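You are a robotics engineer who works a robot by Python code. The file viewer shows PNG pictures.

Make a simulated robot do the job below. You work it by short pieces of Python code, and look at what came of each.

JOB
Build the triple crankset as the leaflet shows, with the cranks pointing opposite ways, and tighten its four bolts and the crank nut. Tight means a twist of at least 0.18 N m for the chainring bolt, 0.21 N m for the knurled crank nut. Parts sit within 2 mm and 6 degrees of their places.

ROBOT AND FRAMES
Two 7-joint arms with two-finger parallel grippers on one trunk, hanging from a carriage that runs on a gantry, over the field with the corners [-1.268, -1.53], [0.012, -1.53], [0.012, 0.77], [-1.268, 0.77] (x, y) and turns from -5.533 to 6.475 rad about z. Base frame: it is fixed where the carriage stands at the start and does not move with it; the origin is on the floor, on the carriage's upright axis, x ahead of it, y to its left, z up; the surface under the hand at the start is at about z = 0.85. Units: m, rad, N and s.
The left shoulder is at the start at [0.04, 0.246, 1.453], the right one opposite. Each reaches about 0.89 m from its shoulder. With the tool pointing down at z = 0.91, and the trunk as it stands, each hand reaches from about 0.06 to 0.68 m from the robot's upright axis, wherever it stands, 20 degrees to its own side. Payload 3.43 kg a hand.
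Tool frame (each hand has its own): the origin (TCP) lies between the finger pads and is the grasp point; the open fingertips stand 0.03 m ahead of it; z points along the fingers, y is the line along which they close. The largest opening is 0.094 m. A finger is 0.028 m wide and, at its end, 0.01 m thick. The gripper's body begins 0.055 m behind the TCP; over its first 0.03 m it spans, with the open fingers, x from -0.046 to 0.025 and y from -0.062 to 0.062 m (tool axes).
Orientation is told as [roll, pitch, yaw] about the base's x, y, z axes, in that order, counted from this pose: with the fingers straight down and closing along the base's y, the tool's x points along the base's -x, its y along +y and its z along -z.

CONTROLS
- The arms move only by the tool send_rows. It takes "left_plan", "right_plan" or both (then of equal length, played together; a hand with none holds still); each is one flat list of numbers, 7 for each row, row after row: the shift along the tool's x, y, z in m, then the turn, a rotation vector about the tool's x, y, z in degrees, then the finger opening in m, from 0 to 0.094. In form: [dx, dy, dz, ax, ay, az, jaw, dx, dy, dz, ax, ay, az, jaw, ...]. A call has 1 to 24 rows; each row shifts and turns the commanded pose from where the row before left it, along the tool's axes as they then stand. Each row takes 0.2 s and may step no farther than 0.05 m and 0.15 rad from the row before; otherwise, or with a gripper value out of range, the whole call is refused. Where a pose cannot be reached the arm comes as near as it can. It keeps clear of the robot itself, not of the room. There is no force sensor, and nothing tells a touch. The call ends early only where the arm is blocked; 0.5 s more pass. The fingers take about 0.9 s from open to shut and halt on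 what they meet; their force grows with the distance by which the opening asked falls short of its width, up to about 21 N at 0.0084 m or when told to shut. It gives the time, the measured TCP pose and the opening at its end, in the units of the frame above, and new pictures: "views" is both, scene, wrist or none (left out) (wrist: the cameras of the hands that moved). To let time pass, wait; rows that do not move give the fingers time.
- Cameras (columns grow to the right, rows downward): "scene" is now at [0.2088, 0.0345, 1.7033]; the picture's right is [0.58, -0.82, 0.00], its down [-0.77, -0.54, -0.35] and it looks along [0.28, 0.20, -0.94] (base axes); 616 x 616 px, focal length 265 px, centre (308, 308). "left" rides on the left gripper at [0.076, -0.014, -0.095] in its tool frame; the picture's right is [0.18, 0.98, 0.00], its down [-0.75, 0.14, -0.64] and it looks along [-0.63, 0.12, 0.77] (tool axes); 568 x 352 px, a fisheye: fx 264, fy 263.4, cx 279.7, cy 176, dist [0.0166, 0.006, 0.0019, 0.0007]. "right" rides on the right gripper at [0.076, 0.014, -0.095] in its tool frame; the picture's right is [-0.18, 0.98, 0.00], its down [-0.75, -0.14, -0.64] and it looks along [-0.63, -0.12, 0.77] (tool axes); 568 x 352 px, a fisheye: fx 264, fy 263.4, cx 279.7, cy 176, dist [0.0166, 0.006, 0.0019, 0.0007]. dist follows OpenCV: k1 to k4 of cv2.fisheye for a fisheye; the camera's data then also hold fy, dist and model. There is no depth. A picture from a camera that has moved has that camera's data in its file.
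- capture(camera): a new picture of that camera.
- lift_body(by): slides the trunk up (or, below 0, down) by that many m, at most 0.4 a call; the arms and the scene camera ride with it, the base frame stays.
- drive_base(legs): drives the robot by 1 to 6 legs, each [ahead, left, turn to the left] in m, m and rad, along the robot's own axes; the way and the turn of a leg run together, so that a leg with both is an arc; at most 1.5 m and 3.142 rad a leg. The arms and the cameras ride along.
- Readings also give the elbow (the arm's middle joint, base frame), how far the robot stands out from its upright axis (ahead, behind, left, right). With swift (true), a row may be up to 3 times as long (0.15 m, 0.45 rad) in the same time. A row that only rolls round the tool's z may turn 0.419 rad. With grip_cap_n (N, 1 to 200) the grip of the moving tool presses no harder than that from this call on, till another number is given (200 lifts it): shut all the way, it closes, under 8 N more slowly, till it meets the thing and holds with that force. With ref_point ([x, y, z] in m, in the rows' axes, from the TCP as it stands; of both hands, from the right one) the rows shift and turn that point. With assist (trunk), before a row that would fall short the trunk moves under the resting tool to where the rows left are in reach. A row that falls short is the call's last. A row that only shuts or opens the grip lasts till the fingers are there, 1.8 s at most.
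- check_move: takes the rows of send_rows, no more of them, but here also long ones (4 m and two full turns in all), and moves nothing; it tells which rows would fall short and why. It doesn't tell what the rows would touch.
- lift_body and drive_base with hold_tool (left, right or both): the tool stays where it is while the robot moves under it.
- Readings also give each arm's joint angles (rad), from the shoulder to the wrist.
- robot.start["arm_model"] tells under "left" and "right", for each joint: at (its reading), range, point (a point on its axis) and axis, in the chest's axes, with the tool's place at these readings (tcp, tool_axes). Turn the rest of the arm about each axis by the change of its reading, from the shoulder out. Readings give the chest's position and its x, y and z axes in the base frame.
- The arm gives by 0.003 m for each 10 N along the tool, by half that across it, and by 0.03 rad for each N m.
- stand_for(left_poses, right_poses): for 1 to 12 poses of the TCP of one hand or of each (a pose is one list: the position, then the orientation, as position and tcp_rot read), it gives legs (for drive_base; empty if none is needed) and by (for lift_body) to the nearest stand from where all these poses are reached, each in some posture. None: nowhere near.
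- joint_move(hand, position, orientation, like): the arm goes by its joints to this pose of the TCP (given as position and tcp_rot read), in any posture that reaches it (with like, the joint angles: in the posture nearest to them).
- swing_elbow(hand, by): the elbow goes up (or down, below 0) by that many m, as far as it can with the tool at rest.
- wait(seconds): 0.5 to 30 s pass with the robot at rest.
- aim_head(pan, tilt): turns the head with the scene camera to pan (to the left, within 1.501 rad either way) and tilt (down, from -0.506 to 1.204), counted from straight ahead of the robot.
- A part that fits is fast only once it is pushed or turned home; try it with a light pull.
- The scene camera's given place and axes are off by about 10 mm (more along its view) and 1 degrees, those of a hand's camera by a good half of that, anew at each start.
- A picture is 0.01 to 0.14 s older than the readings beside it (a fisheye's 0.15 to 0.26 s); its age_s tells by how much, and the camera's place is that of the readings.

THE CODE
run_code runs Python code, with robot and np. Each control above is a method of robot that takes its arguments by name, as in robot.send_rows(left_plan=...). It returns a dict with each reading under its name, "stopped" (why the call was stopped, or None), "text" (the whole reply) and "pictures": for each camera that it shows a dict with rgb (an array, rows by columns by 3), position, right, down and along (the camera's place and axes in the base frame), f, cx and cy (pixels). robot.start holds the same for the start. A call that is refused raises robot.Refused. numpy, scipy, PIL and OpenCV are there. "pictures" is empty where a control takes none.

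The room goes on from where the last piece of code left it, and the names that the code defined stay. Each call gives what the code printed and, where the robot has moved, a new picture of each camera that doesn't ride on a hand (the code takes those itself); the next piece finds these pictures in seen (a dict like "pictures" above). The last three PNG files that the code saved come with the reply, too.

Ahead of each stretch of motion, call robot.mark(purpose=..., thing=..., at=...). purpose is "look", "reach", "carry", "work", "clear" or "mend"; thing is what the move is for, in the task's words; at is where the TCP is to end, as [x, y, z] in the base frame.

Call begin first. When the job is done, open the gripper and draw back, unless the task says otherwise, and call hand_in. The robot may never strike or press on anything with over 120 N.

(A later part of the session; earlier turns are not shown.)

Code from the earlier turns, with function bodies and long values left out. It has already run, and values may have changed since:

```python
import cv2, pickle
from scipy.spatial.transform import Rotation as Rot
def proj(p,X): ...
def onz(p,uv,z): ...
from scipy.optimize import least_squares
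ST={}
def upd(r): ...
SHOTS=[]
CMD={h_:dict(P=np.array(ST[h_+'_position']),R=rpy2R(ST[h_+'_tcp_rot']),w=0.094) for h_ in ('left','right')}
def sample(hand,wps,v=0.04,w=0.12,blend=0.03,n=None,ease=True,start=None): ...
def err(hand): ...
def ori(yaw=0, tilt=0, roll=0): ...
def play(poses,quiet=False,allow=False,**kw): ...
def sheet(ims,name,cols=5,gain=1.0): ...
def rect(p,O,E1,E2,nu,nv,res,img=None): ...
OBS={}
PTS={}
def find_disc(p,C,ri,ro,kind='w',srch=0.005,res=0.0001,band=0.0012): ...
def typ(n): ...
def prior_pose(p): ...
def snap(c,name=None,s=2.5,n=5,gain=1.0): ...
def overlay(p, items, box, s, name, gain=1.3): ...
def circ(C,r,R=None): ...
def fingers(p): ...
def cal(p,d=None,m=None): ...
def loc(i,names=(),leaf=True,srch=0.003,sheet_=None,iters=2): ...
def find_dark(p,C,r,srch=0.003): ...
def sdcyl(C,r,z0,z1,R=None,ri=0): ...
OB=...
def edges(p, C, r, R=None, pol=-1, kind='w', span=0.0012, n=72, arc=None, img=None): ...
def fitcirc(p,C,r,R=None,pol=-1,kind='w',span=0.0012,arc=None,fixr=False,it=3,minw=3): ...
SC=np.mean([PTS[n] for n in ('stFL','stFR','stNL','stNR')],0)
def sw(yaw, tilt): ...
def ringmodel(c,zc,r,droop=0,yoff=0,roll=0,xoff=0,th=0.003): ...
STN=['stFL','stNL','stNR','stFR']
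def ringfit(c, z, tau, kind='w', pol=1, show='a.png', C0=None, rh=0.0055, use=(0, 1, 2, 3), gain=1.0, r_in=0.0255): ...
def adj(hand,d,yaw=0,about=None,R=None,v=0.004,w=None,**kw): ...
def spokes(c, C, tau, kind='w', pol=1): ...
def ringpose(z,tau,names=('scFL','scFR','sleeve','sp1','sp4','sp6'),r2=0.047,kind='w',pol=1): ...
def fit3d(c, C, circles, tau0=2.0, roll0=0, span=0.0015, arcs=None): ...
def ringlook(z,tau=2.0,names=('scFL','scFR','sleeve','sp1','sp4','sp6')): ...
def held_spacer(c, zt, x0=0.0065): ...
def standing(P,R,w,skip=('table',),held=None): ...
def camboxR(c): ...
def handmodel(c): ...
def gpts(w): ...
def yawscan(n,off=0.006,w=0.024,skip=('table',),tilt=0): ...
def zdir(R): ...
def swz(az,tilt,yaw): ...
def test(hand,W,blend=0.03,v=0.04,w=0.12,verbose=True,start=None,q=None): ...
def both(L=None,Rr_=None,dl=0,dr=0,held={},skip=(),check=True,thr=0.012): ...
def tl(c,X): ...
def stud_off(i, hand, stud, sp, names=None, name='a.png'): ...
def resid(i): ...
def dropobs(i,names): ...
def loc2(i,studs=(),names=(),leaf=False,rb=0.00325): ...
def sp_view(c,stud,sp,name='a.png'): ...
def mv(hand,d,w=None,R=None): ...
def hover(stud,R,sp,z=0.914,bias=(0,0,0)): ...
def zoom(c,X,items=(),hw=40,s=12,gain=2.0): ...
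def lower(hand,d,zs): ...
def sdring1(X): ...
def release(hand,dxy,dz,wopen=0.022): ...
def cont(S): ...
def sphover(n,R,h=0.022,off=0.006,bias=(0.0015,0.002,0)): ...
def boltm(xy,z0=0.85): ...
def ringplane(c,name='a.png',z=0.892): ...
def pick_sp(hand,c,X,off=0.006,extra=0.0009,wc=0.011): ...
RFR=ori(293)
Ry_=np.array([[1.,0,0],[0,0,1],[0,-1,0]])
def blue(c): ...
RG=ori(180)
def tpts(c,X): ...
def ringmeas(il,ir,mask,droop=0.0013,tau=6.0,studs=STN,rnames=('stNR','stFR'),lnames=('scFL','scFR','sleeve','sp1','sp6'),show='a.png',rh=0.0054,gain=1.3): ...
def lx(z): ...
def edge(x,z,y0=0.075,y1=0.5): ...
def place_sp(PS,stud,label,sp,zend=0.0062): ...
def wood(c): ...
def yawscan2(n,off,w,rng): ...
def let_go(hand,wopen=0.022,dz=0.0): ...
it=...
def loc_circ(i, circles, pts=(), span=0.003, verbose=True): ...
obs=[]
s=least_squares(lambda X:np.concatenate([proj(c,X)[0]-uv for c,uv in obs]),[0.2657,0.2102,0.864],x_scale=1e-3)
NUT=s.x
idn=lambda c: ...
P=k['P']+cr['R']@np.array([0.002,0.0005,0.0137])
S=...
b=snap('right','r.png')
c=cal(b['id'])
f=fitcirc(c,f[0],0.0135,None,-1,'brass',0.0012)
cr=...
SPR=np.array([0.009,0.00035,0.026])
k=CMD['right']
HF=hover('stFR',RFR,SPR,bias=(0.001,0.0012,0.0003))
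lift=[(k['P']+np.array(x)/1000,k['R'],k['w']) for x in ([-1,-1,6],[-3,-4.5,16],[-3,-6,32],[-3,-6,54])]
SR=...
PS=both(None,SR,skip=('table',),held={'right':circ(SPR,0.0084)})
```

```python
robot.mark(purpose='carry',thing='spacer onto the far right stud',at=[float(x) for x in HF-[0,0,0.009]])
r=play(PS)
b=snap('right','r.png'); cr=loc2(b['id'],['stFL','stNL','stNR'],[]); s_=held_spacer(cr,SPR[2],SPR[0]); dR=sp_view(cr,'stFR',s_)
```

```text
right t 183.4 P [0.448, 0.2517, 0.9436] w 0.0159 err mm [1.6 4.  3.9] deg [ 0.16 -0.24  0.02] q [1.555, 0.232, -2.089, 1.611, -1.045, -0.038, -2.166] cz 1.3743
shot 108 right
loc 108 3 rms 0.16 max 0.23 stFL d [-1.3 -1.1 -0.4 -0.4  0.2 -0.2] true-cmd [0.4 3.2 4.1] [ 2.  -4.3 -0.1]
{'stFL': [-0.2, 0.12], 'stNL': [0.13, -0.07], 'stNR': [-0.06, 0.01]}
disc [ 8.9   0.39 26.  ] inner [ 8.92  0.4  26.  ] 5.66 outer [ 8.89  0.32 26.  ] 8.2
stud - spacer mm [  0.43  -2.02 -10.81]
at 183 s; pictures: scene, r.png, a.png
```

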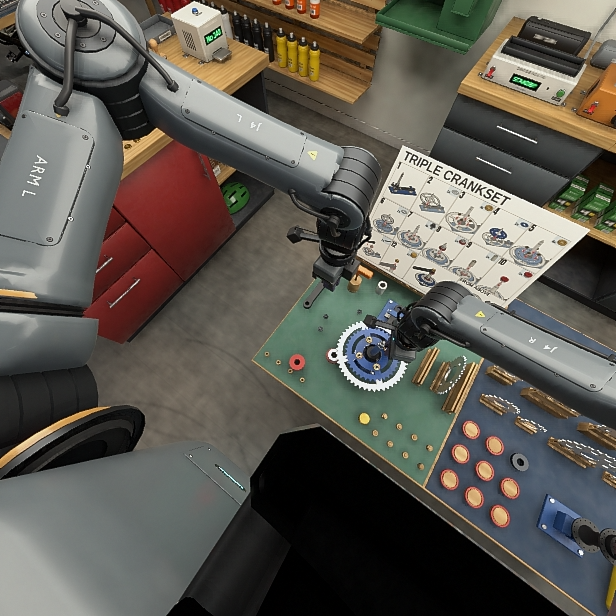

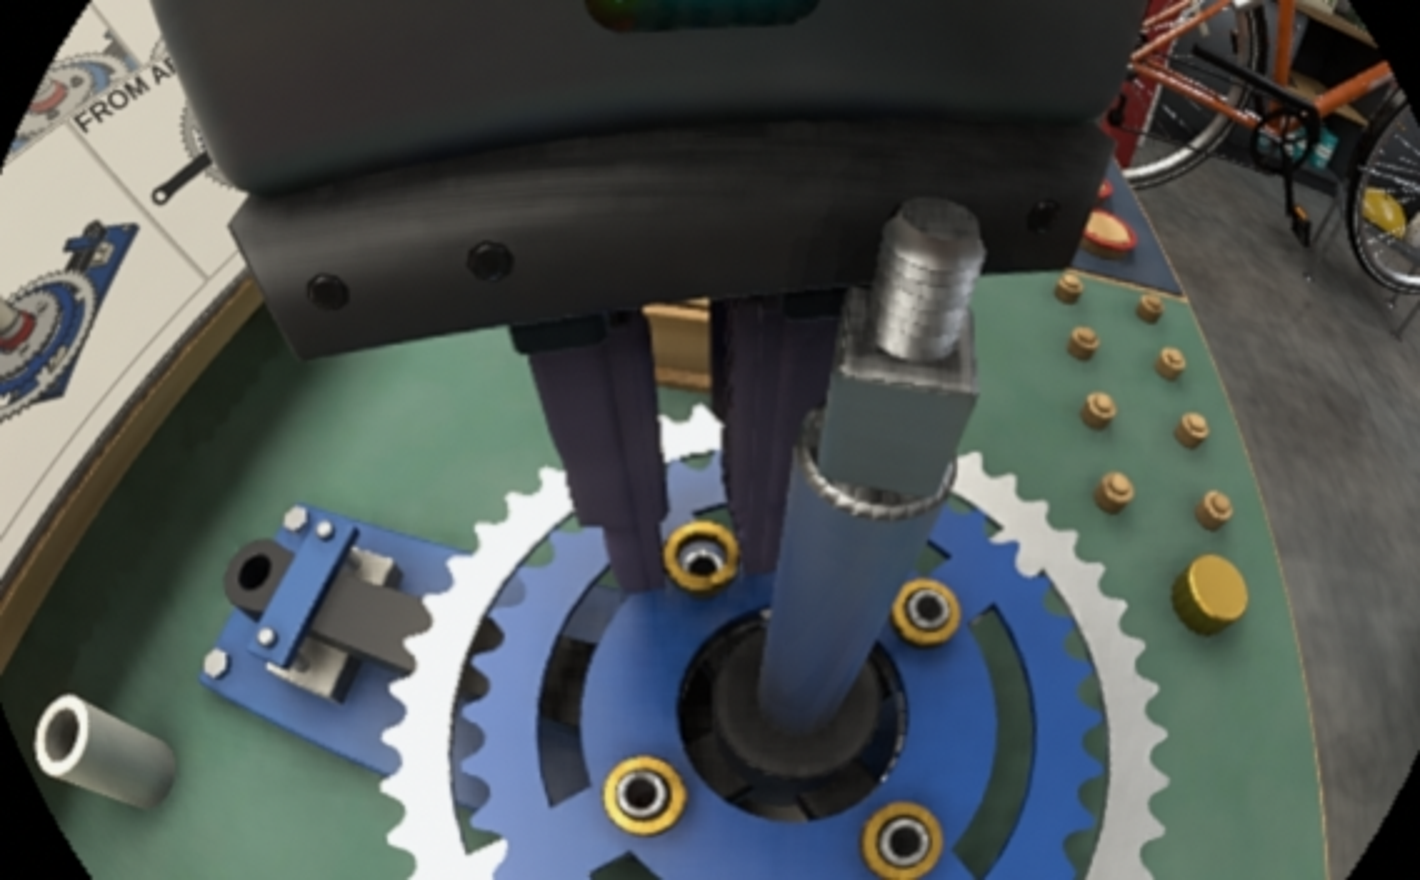

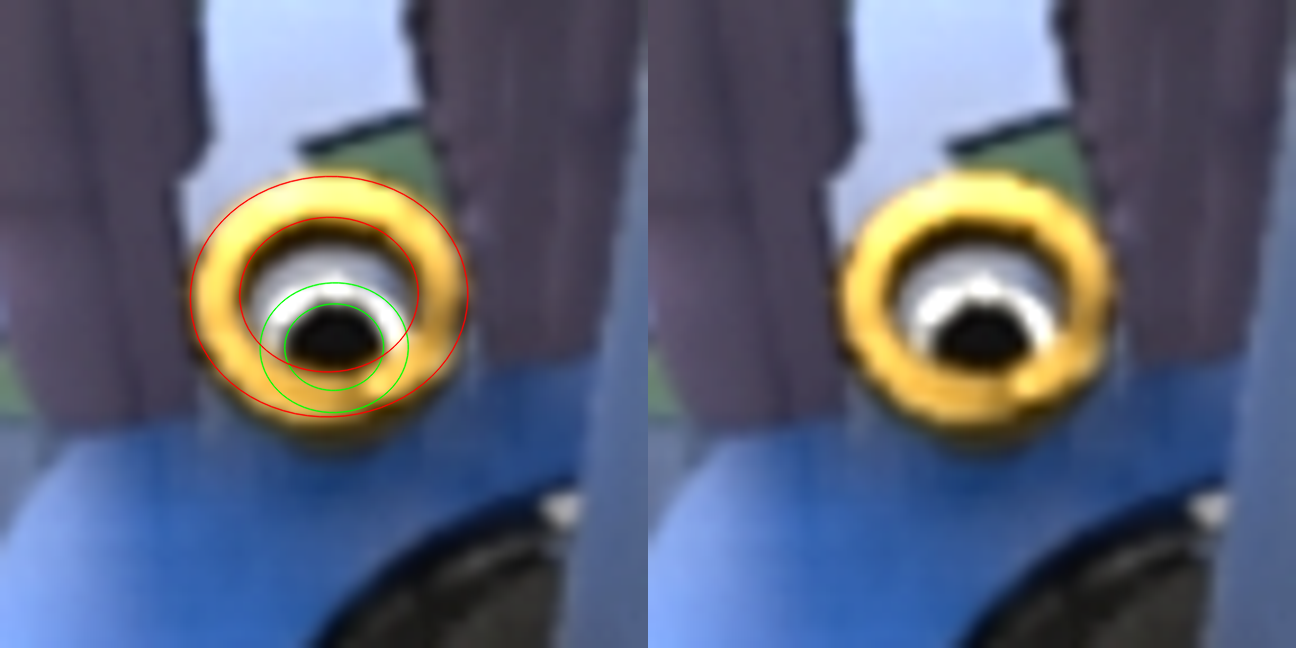

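```python
SPR=s_; play({'right':lower('right',dR*0.55,[-0.002,-0.004])})
b=snap('right'); cr=loc2(b['id'],['stFL','stNL','stNR'],[]); d=sp_view(cr,'stFR',SPR,'b.png'); gap=-d[2]-0.004
if np.linalg.norm(d[:2])<0.0015 and gap>-0.001:
    play({'right':lower('right',d*0.7,[-0.0003,-(gap+0.0005),-(gap+0.003),-(gap+0.006)])})
    b=snap('right'); cr=loc2(b['id'],['stFL','stNL','stNR'],[]); d=sp_view(cr,'stFR',SPR)
```

```text
right t 184.0 P [0.4469, 0.2491, 0.9381] w 0.0159 err mm [0.3 2.6 2.4] deg [ 0.16 -0.24  0.02] q [1.546, 0.234, -2.094, 1.606, -1.037, -0.044, -2.173] cz 1.3743
shot 109 right
loc 109 3 rms 0.10 max 0.14 stNR d [-0.8 -1.4  0.2 -0.3  0.2 -0.1] true-cmd [0.5 1.7 3.3] [ 3.  -3.1  0.1]
{'stFL': [-0.01, 0.03], 'stNL': [0.07, 0.07], 'stNR': [-0.14, -0.03]}
stud - spacer mm [ 0.06  0.58 -5.97]
right t 185.2 P [0.4469, 0.249, 0.9315] w 0.016 err mm [0.2 2.1 3.8] deg [ 0.23 -0.09  0.02] q [1.532, 0.229, -2.101, 1.588, -1.026, -0.049, -2.182] cz 1.3744
shot 110 right
loc 110 3 rms 0.19 max 0.28 stNL d [-0.4 -1.  -0.6 -0.5 -0.1 -0.4] true-cmd [0.6 1.3 3.3] [ 3.1 -2.2 -0.8]
{'stFL': [-0.14, 0.02], 'stNL': [0.28, 0.01], 'stNR': [-0.12, 0.02]}
stud - spacer mm [-0.02  0.59  1.99]
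at 185 s; pictures: scene, b.png, a.png
```

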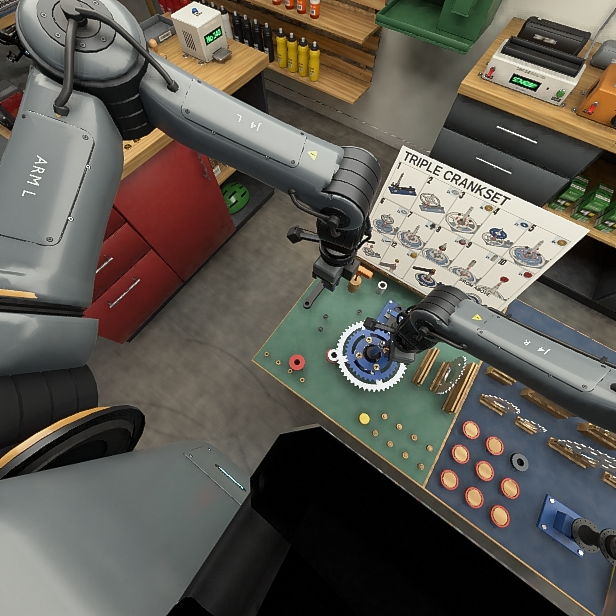

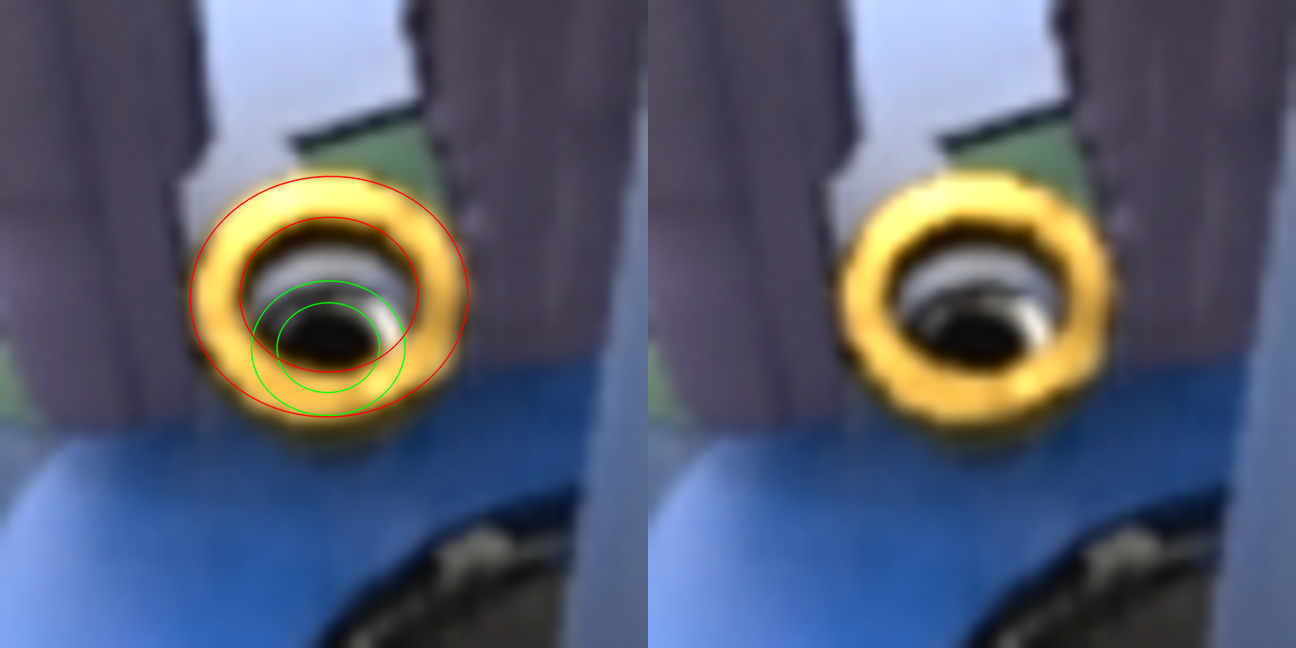

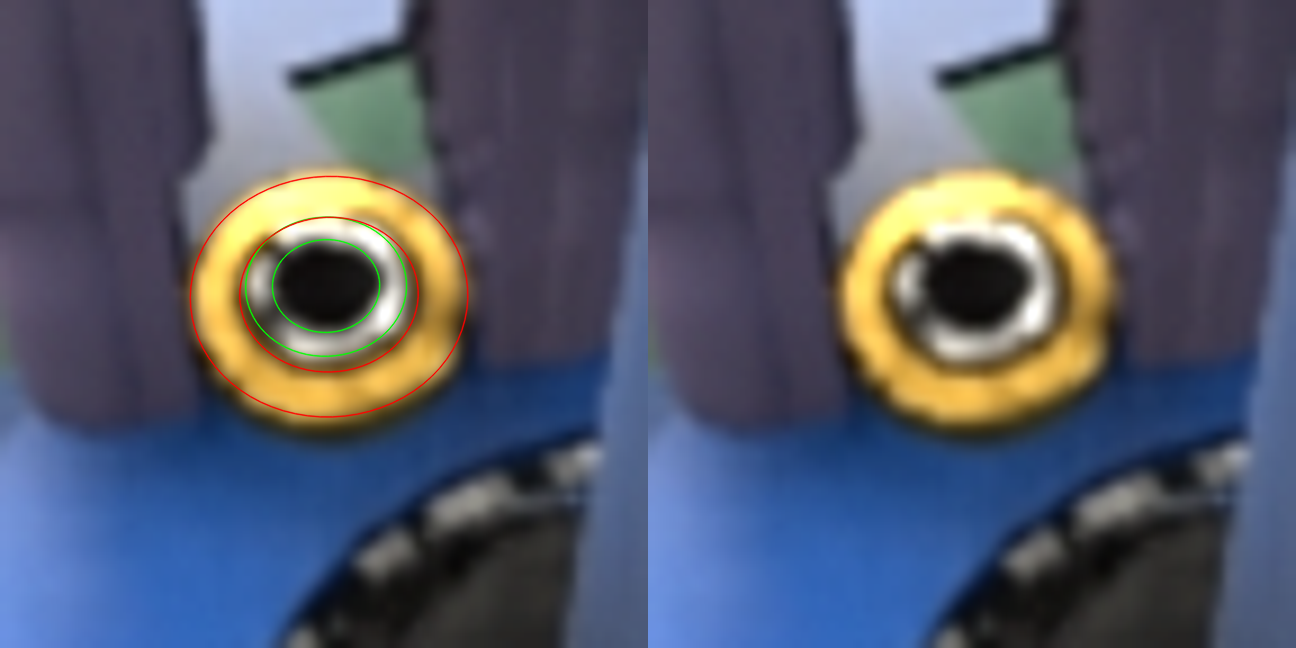

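```python
ims=[]
for i in (95,96,104,105,92,94):
    c=cal(i); yy=0.090 if i>=95 else 0.087
    im,m=rect(c,np.array([0.5525,yy,0.9795]),np.array([-1.,0,0]),np.array([0,0,-1.]),400,400,0.00035); im=np.clip(im*1.3,0,255).astype(np.uint8).copy()
    for r_ in (0.0255,0.05,0.057): cv2.circle(im,(200*16,200*16),int(r_/0.00035*16),(255,0,0),1,cv2.LINE_AA,4)
    for sx in (1,-1):
        for sz in (1,-1): cv2.circle(im,(int((200+sx*26.87/0.35)*16),int((200+sz*26.87/0.35)*16)),int(5.3/0.35*16),(255,255,0),1,cv2.LINE_AA,4)
    ims.append(im)
sheet(ims,'a.png',3)
```

```text
at 185 s; pictures: a.png
```

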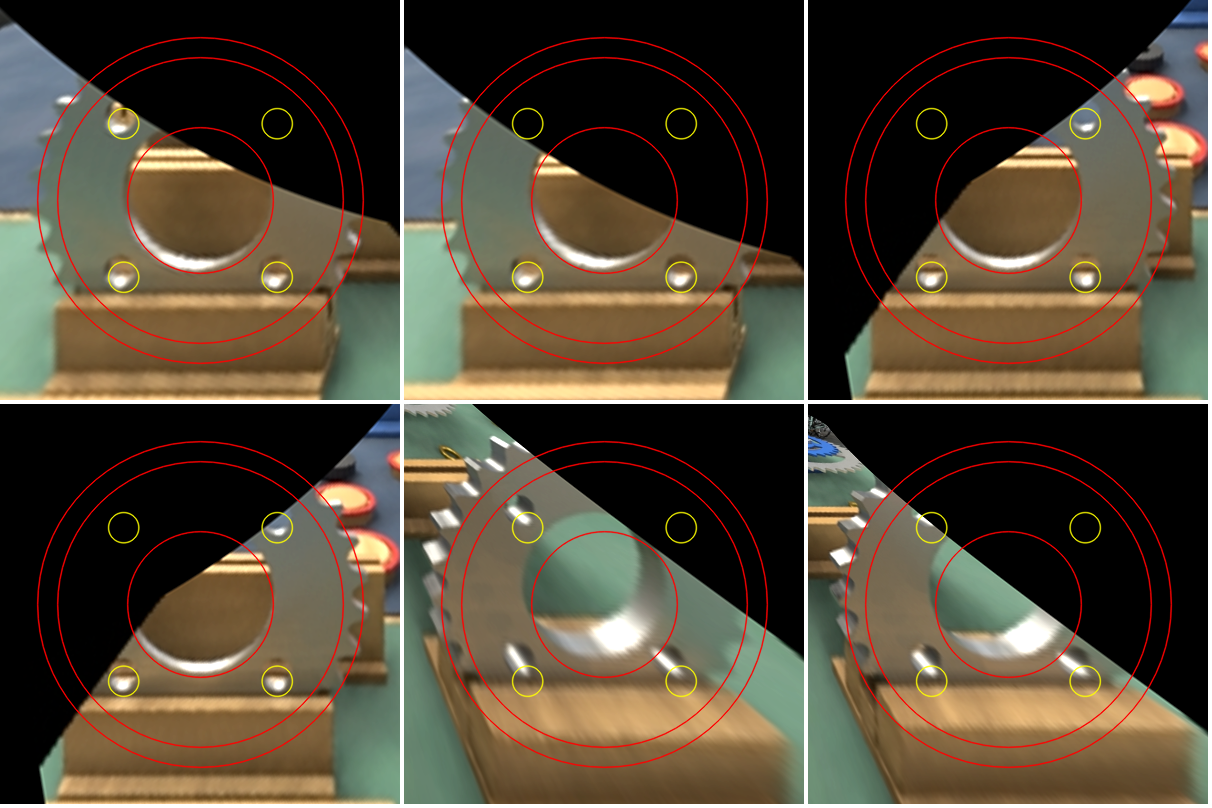

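```python
CS=np.array([0.4827,0.0883,0.911]); OB['ringS']=sdcyl(CS,0.0593,-0.0015,0.0015,Ry_); ZC=0.0495
rel=let_go('right'); k=CMD['right']; HG=CS+[-0.001,-0.0015,ZC+0.047]
SR=rel+sample('right',[(rel[-1][0]+[0.001,-0.002,0.04],k['R']),(rel[-1][0]+[0.012,-0.03,0.11],ori(272)),(HG+[-0.003,0.015,0.035],ori(192),0.018),(HG,RG)],0.04,0.14,0.04,start=cont(rel))
PS=both(None,SR,skip=('table',))
robot.mark(purpose='reach',thing='small chainring (after letting go of the eighth spacer)',at=[float(x) for x in HG])
r=play(PS)
b=snap('right','r.png'); cr=loc2(b['id'],['stFR','stFL'],['scFL','scFR','sleeve']); print(cr['P'])
it=[(circ(CS+[0,dy,0],0.0593,Ry_),col) for dy,col in ((0.0015,(255,255,0)),(-0.0015,(255,0,0)))]
overlay(cr,it+fingers(cr),(560,420,860,880),6,'a.png',1.2)
```

```text
right 18 rows; near: {'spindle': (0.0112, 'housing', 1), 'stFR': (0.0008, 'tip', 1), 'spider135': (0.0077, 'tip', 1), 'thread': (0.0082, 'cam', 1), 'ring1': (0.0057, 'tip', 1), 'ring2': (-0.0009, 'tip', 1), 'ringS': (0.0094, 'tip', 18)}
every row is in reach
right t 189.6 P [0.4806, 0.0872, 1.0107] w 0.019 err mm [-1.1  0.4  3.2] deg [ 0.06 -0.11 -0.15] q [1.613, 0.689, -1.939, 1.733, -1.225, -0.023, -0.532] cz 1.3745
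shot 111 right
Traceback (most recent call last):
  File "code177", line 8, in <module>
    b=snap('right','r.png'); cr=loc2(b['id'],['stFR','stFL'],['scFL','scFR','sleeve']); print(cr['P'])
                                ~~~~^^^^^^^^^^^^^^^^^^^^^^^^^^^^^^^^^^^^^^^^^^^^^^^^^^
  File "code107", line 8, in loc2
    f=find_dark(c,PTS[n],rb,0.003); f=fitcirc(c,f[0],rb,None,1,'w',0.0007); OBS[n][i]=proj(c,f[0])[0]
                                                ~^^^
TypeError: 'NoneType' object is not subscriptable
at 190 s; pictures: scene, r.png
```

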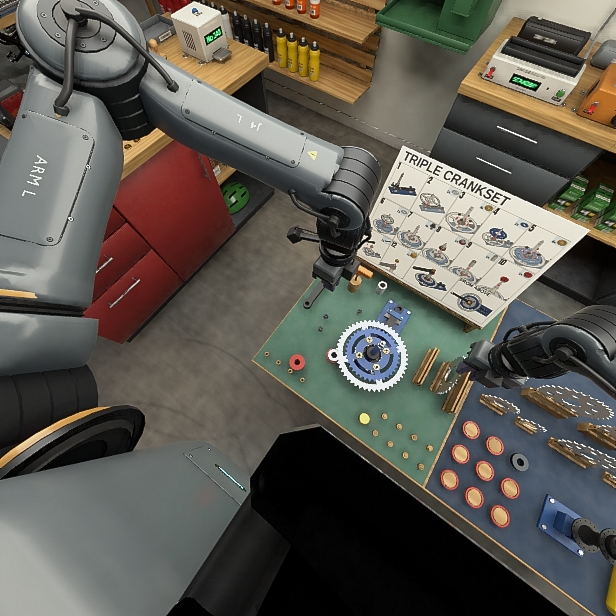

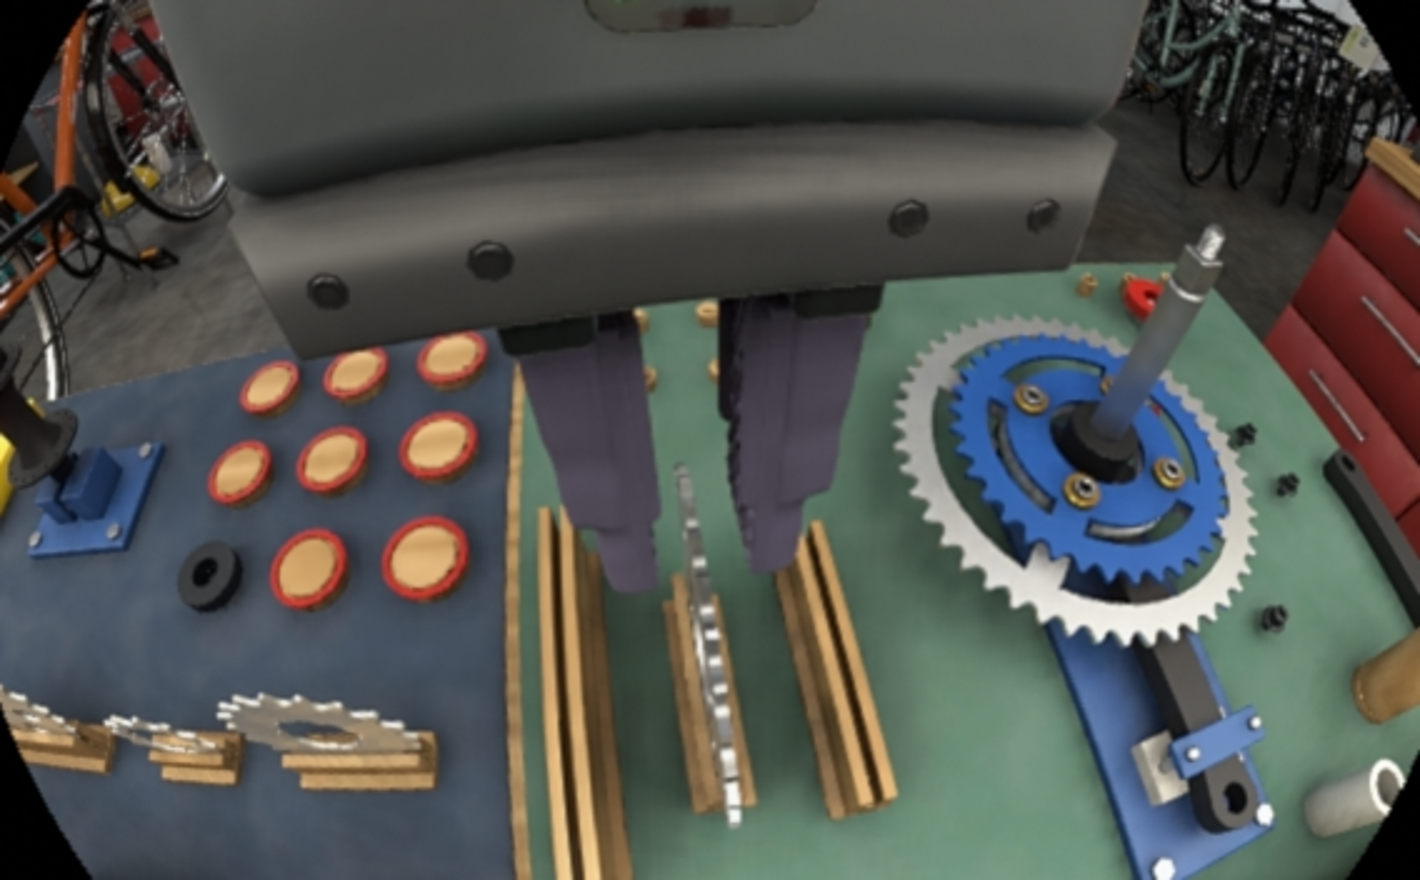

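```python
def loc2(i,studs=(),names=(),leaf=False,rb=0.00325):
    import io,contextlib
    p=SHOTS[i]; prior_pose(p)
    for n in OBS: OBS[n].pop(i,None)
    for it in range(2):
        c=cal(i)
        for n in studs:
            f=find_dark(c,PTS[n],rb,0.003); f=f and fitcirc(c,f[0],rb,None,1,'w',0.0007)
            if f: OBS[n][i]=proj(c,f[0])[0]
        if it==0:
            with contextlib.redirect_stdout(io.StringIO()): loc(i,names,leaf,iters=1)
        else: c=loc(i,names,leaf,iters=1)
    resid(i); return c
cr=loc2(111,['stFR','stNR'],['scFL','scFR']); print(cr['P'])
it=[(circ(CS+[0,dy,0],0.0593,Ry_),col) for dy,col in ((0.0015,(255,255,0)),(-0.0015,(255,0,0)))]
overlay(cr,it+fingers(cr),(560,420,860,880),6,'a.png',1.2)
```

```text
fail scFL 111
fail scFR 111
no features
{}
[0.4811 0.0888 1.0112]
at 190 s; pictures: a.png
```

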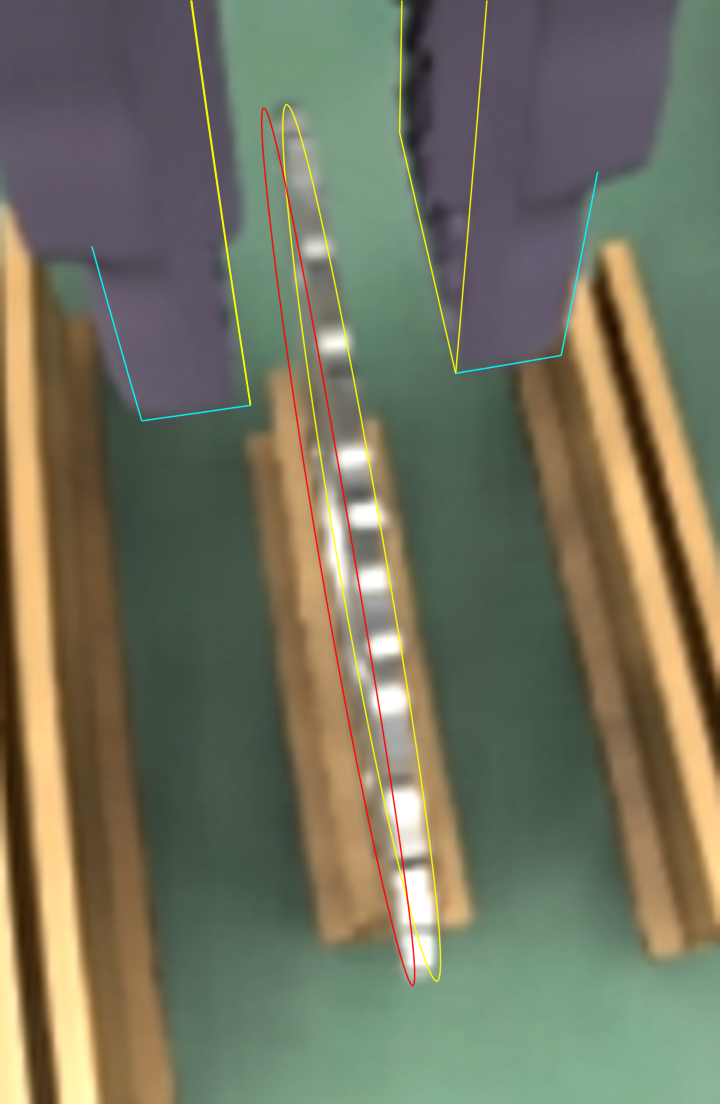

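```python
b=snap('right'); c=cal(b['id']); print(np.abs(b['rgb'].astype(int)-SHOTS[111]['rgb']).mean(), b['age_s'], np.round(Rot.from_matrix(c['R']@RG.T).as_rotvec()*1000,1))
it=[(circ(PTS[n],typ(n)[1]),(255,0,0)) for n in STN+['scFL','scFR','sleeve']]+[(circ(np.r_[SC[:2],0.8923],0.0995),(0,255,0))]
overlay(c,it,(860,300,1420,880),4,'a.png',1.2)
r=robot.capture(camera='scene'); print({k:v for k,v in r.items() if k not in('pictures','text')})
```

```text
shot 112 right
0.8117731007255655 0.197 [ 0.8 -1.7 -3.6]
{'stopped': None, 'taken': ''}
at 190 s; pictures: a.png
```

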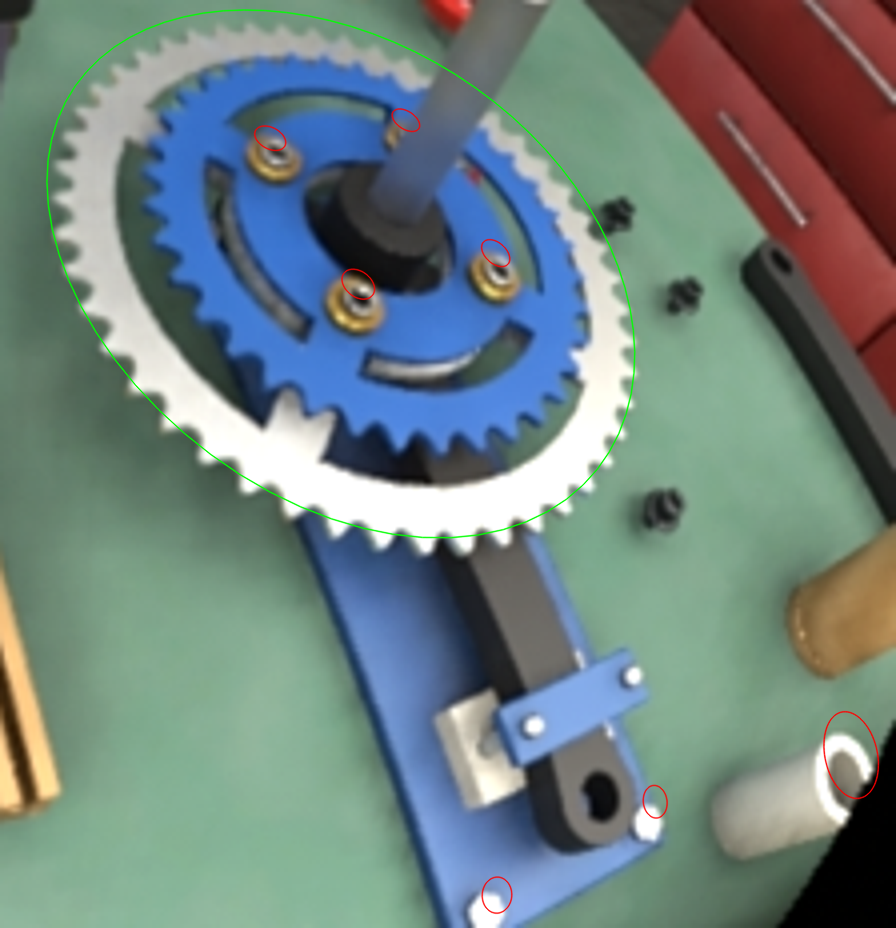

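```python
def locfree(i,studs=(),names=(),srch=0.012):
    p=SHOTS[i]; prior_pose(p); d=np.zeros(6)
    for it in range(3):
        c=cal(p,d); ob=[]
        for n in list(studs)+list(names):
            ri,ro,kind=typ(n)
            f=find_disc(c,PTS[n]-[0,0,0.003],0.0056,0.0084,'brass',srch if it==0 else 0.003) if n in studs else find_disc(c,PTS[n],ri,ro,kind,srch if it==0 else 0.003)
            if f: ob.append((PTS[n]-([0,0,0.003] if n in studs else 0),f[1]))
        s=least_squares(lambda d:np.concatenate([(proj(cal(p,d),X)[0]-uv)/0.3 for X,uv in ob]+[d[:3]/0.004,d[3:]/0.02]),d,x_scale=1e-3,loss='soft_l1'); d=s.x
    print(len(ob),'d',np.round(d*1000,1),np.round(s.fun[:-6]*0.3,2)); return d
d=locfree(112,['stFR','stNR','stFL'],['scFL','scFR']); print(np.round([x[0] for x in SR[-4:]],4),[round(np.degrees(Rot.from_matrix(x[1]@RG.T).as_rotvec()[2]),1) for x in SR[-4:]])
```

```text
5 d [ 0.8  0.3  1.6  2.8  1.2 23.1] [-0.32 -0.03  0.13  0.04  0.09 -0.01 -0.05  0.05  0.06 -0.04]
[[0.4769 0.1122 1.0428]
 [0.4789 0.101  1.0369]
 [0.4809 0.0908 1.0169]
 [0.4817 0.0868 1.0075]] [np.float64(19.2), np.float64(11.2), np.float64(3.2), np.float64(0.0)]
at 190 s; pictures: none, as the robot has not moved
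```

```python
r=upd(robot.wait(seconds=0.5)); print(ST['time'],ST['right_position'],ST['right_tcp_rot'],err('right'))
b=snap('right'); d=locfree(b['id'],['stFR','stNR','stFL'],['scFL','scFR'])
cr=loc2(b['id'],['stFR','stNR'],['scFL','scFR']); print(cr['P'])
it=[(circ(CS+[0,dy,0],0.0593,Ry_),col) for dy,col in ((0.0015,(255,255,0)),(-0.0015,(255,0,0)))]
overlay(cr,it+fingers(cr),(560,420,860,880),6,'a.png',1.2)
```

```text
190.1 [0.4807, 0.0875, 1.0111] [-0.001, 0.005, -3.142] (array([-1. ,  0.7,  3.6]), array([ 0.0572, -0.2865, -0.0232]))
shot 113 right
5 d [ 0.7  0.2 -0.4 -0.9  3.2  2.8] [-0.28 -0.04  0.09 -0.02  0.1   0.07 -0.05 -0.01  0.08  0.  ]
loc 113 4 rms 0.11 max 0.15 scFL d [-0.2  0.  -0.1 -0.3  0.7 -0. ] true-cmd [-0.6  1.5  3.9] [ 1.2 -3.8 -0.4]
{'stNR': [0.02, 0.07], 'stFR': [-0.1, -0.07], 'scFL': [0.13, 0.08], 'scFR': [0.09, 0.01]}
[0.4811 0.0883 1.0114]
at 190 s; pictures: scene, a.png
```

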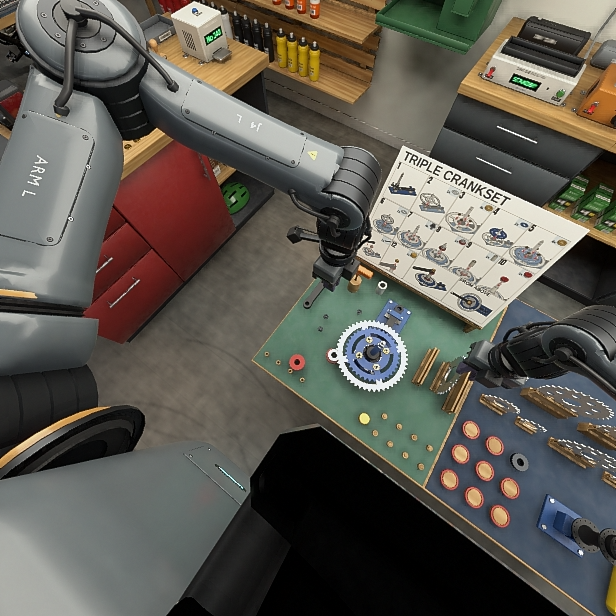

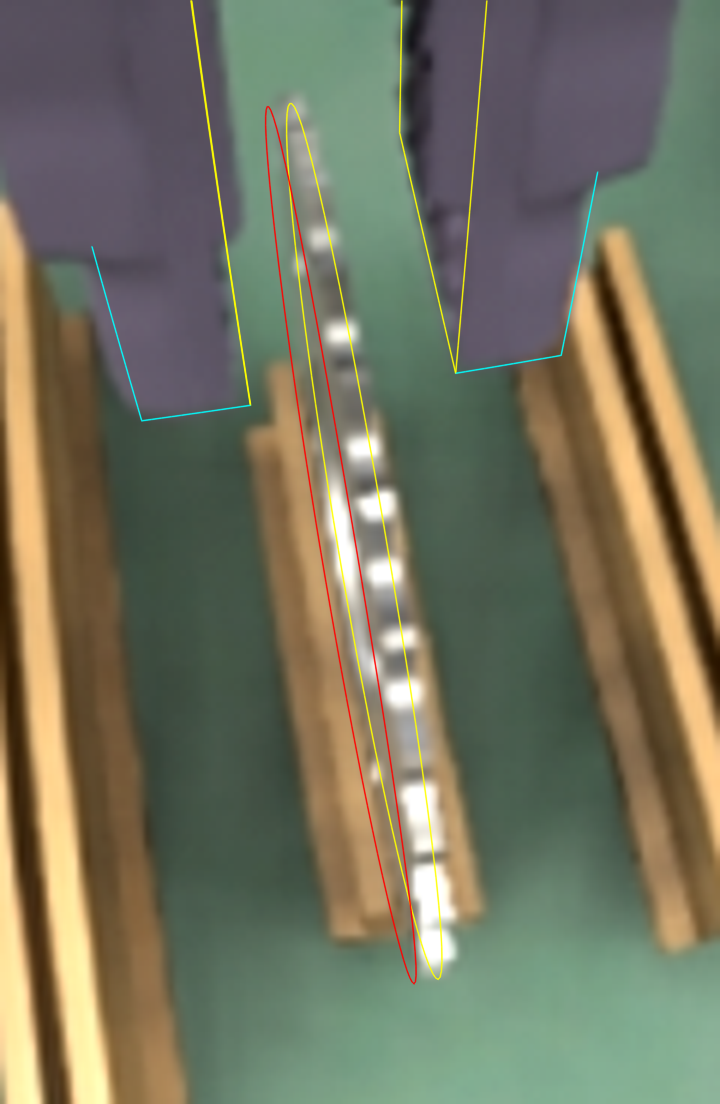

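```python
CS=np.array([0.4827,0.0896,0.911]); k=CMD['right']; P=k['P']+[0.0008,0.001,-0.0497]
S=sample('right',[(P,RG)],0.015)+[(P,RG,0.018)]
robot.mark(purpose='reach',thing='small chainring: grip',at=[float(x) for x in P])
r=play({'right':S})
b=snap('right'); cr=loc2(b['id'],['stFR','stNR'],['scFL','scFR']); t_=tl(cr,CS); print(cr['P'],t_*1000)
dd=cr['R']@(t_-[0,0,ZC]); dd=np.where(np.abs(dd)>0.0008,dd*0.8,0); P=P+dd; print(dd)
r=play({'right':([(P,RG,0.018)]*2 if np.any(dd) else [])+[(P,RG,0.0)]})
b=snap('right','r.png'); cr=loc2(b['id'],['stFR','stNR'],['scFL','scFR']); t_=tl(cr,CS); print(cr['P'],t_*1000)
```

```text
right t 191.4 P [0.4819, 0.091, 0.9578] w 0.019 err mm [-0.6  3.2 -0. ] deg [ 0.06 -0.17  0.09] q [1.517, 0.642, -1.984, 1.637, -1.126, -0.073, -0.581] cz 1.3773
shot 114 right
loc 114 4 rms 0.44 max 0.60 scFR d [-0.3  0.3  1.6  1.1  1.1 -0.1] true-cmd [0.5 3.8 2.6] [ 2.6 -1.4  1.4]
{'stNR': [0.04, 0.22], 'stFR': [-0.18, 0.11], 'scFL': [0.56, 0.12], 'scFR': [-0.29, -0.53]}
[0.483  0.0916 0.9604] [-0.3441  2.1669 49.3816]
[ 0.     -0.0017  0.    ]
right t 192.5 P [0.4826, 0.0881, 0.9584] w 0.0068 err mm [0.1 2.  0.6] deg [ 0.06 -0.29 -0.02] q [1.517, 0.646, -1.984, 1.635, -1.126, -0.072, -0.586] cz 1.3773
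shot 115 right
loc 115 4 rms 0.56 max 1.02 scFL d [0.1 0.3 0.3 0.2 0.3 0.5] true-cmd [1.2 2.7 0.7] [ 2.2 -3.4  0.5]
{'stNR': [0.16, 0.15], 'stFR': [-0.25, -0.17], 'scFL': [0.83, 0.59], 'scFR': [-0.24, -0.16]}
[0.4837 0.0887 0.9585] [-1.1774 -0.7748 47.4987]
at 193 s; pictures: scene, r.png
```

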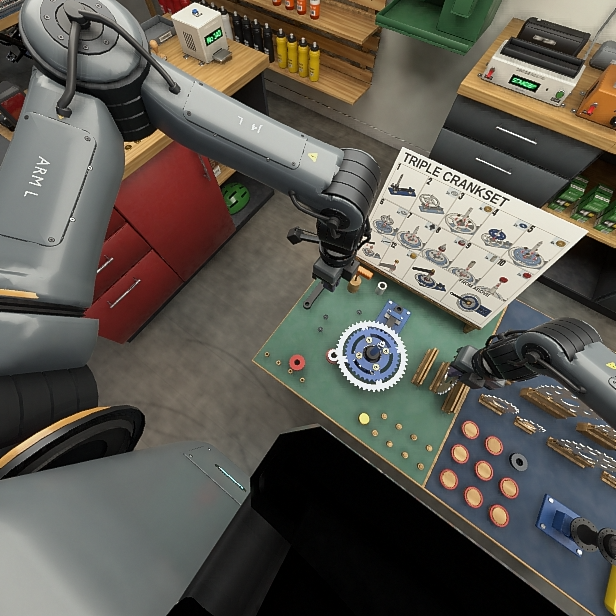

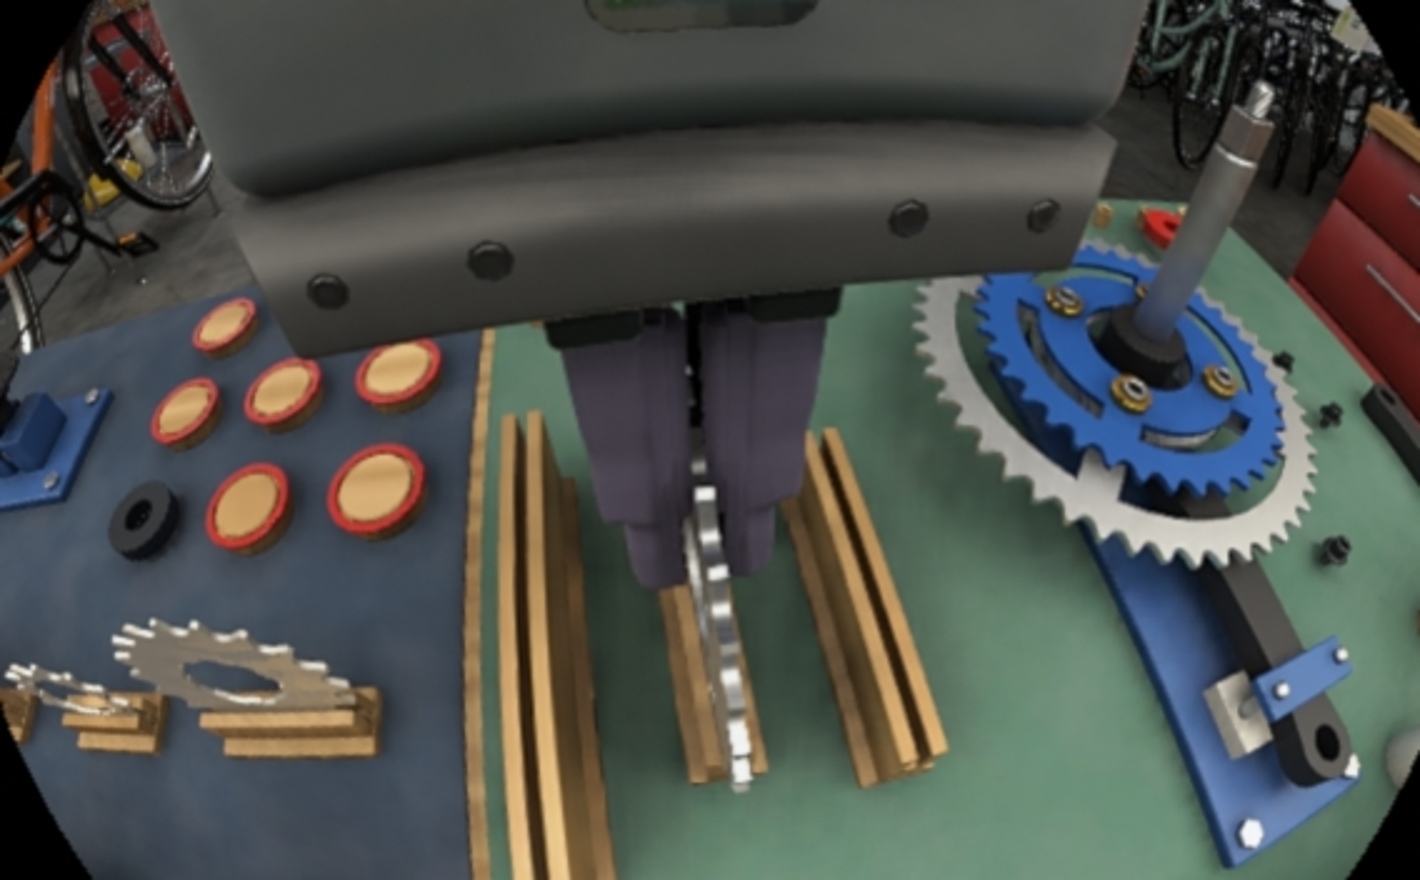

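```python
ims=[]
for i in (108,104):
    c=cal(i); it=[(circ(np.r_[SC[:2],z],r_),col) for z,r_,col in ((0.910,0.017,(255,255,0)),(0.900,0.017,(255,0,0)))]
    ims.append(overlay(c,it,(660,590,930,840),6,None,3.0))
c=cal(90); it=[(circ(np.r_[SC[:2],z],r_),col) for z,r_,col in ((0.910,0.017,(255,255,0)),(0.900,0.017,(255,0,0)))]
ims.append(overlay(c,it,(640,590,780,730),10,None,2.5))
c=cal(115); it=[(circ(CS+[0,dy,0],0.0593,Ry_),(255,255,0)) for dy in (0.0,)]+[(circ(CS,0.0527,Ry_),(255,0,0))]
ims.append(overlay(c,it,(660,420,800,820),4,None,1.2))
sheet(ims,'a.png',2)
```

```text
at 193 s; pictures: a.png
```

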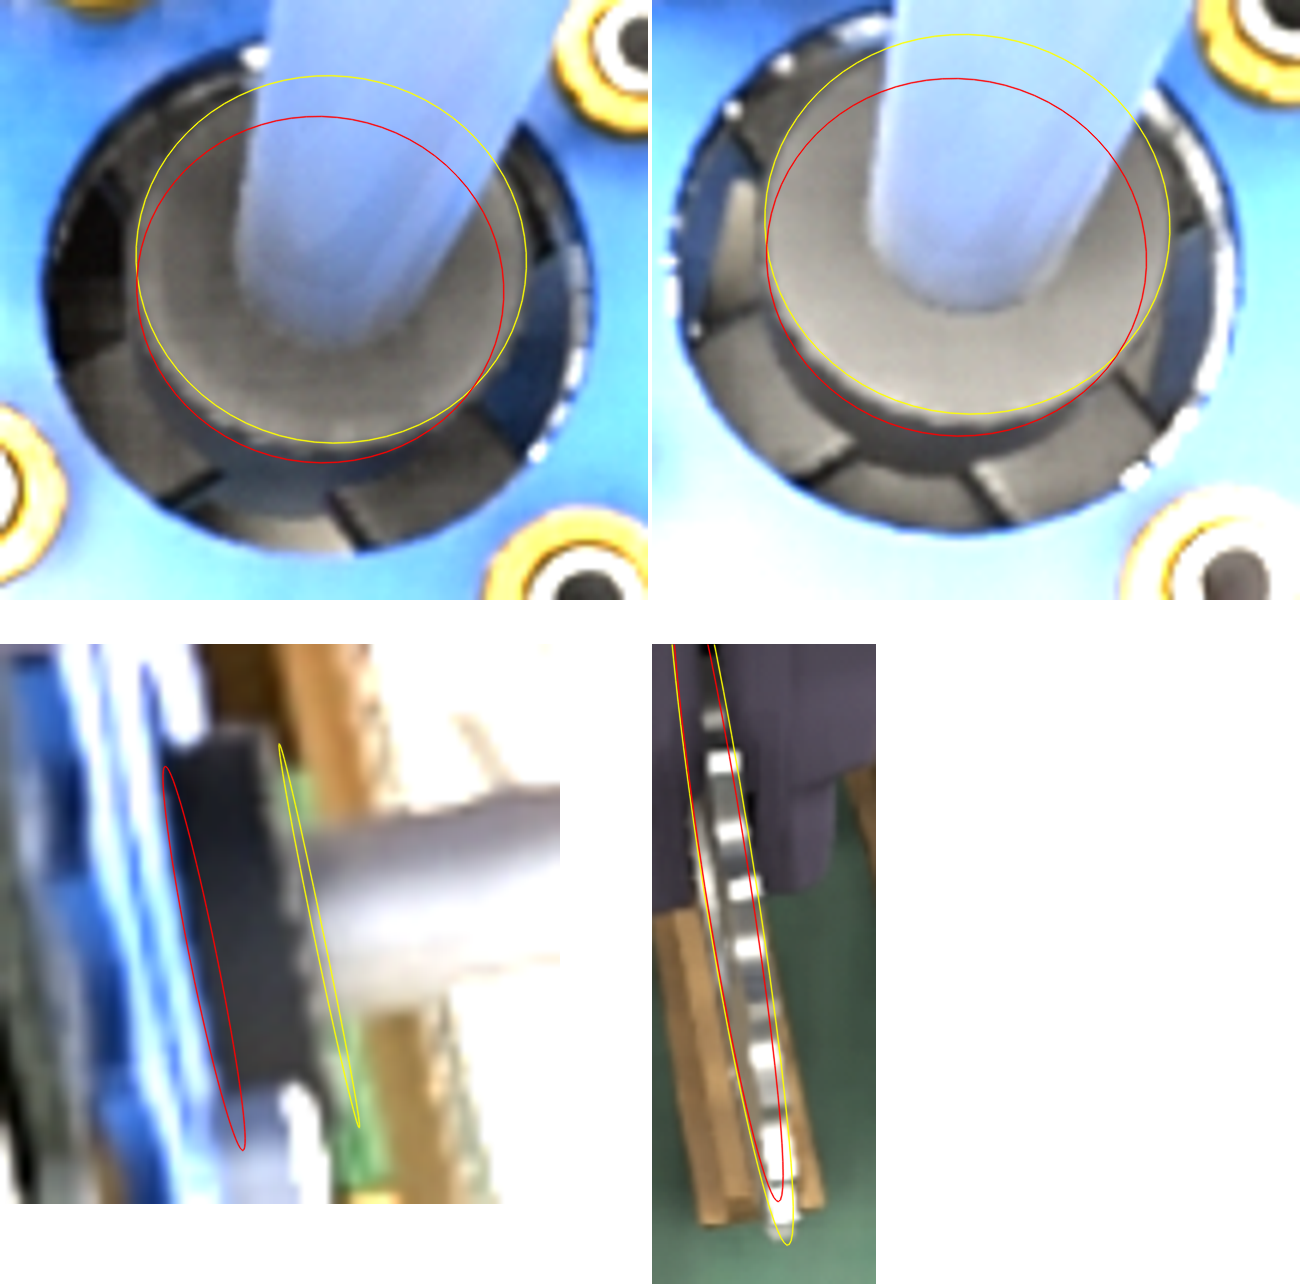

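```python
OB['hub']=sdcyl(SC,0.018,0.86,0.909)
k=CMD['right']; P=k['P']+[-0.0005,0.0003,0.0037]
robot.mark(purpose='reach',thing='small chainring: grip 3 mm higher',at=[float(x) for x in P])
r=play({'right':[(k['P'],RG,0.012),(P,RG,0.012),(P,RG,0.012),(P,RG,0.0)]})
b=snap('right','r.png'); cr=loc2(b['id'],['stFR','stNR','stFL'],['scFR']); t_=tl(cr,CS); print(cr['P'],t_*1000)
```

```text
right t 194.6 P [0.483, 0.0886, 0.9624] w 0.0068 err mm [1.  2.2 0.9] deg [ 0.06 -0.29 -0.02] q [1.524, 0.648, -1.979, 1.641, -1.134, -0.068, -0.583] cz 1.3773
shot 116 right
loc 116 4 rms 0.12 max 0.14 stFR d [ 0.3  0.1  0.1  0.1 -0.5  0.4] true-cmd [2.3 2.8 1.7] [ 1.9 -4.1  0.3]
{'stFL': [0.05, 0.03], 'stNR': [0.13, 0.01], 'stFR': [-0.12, -0.07], 'scFR': [-0.13, -0.01]}
[0.4843 0.0891 0.9632] [-1.8413 -0.3613 52.183 ]
at 195 s; pictures: scene, r.png
```

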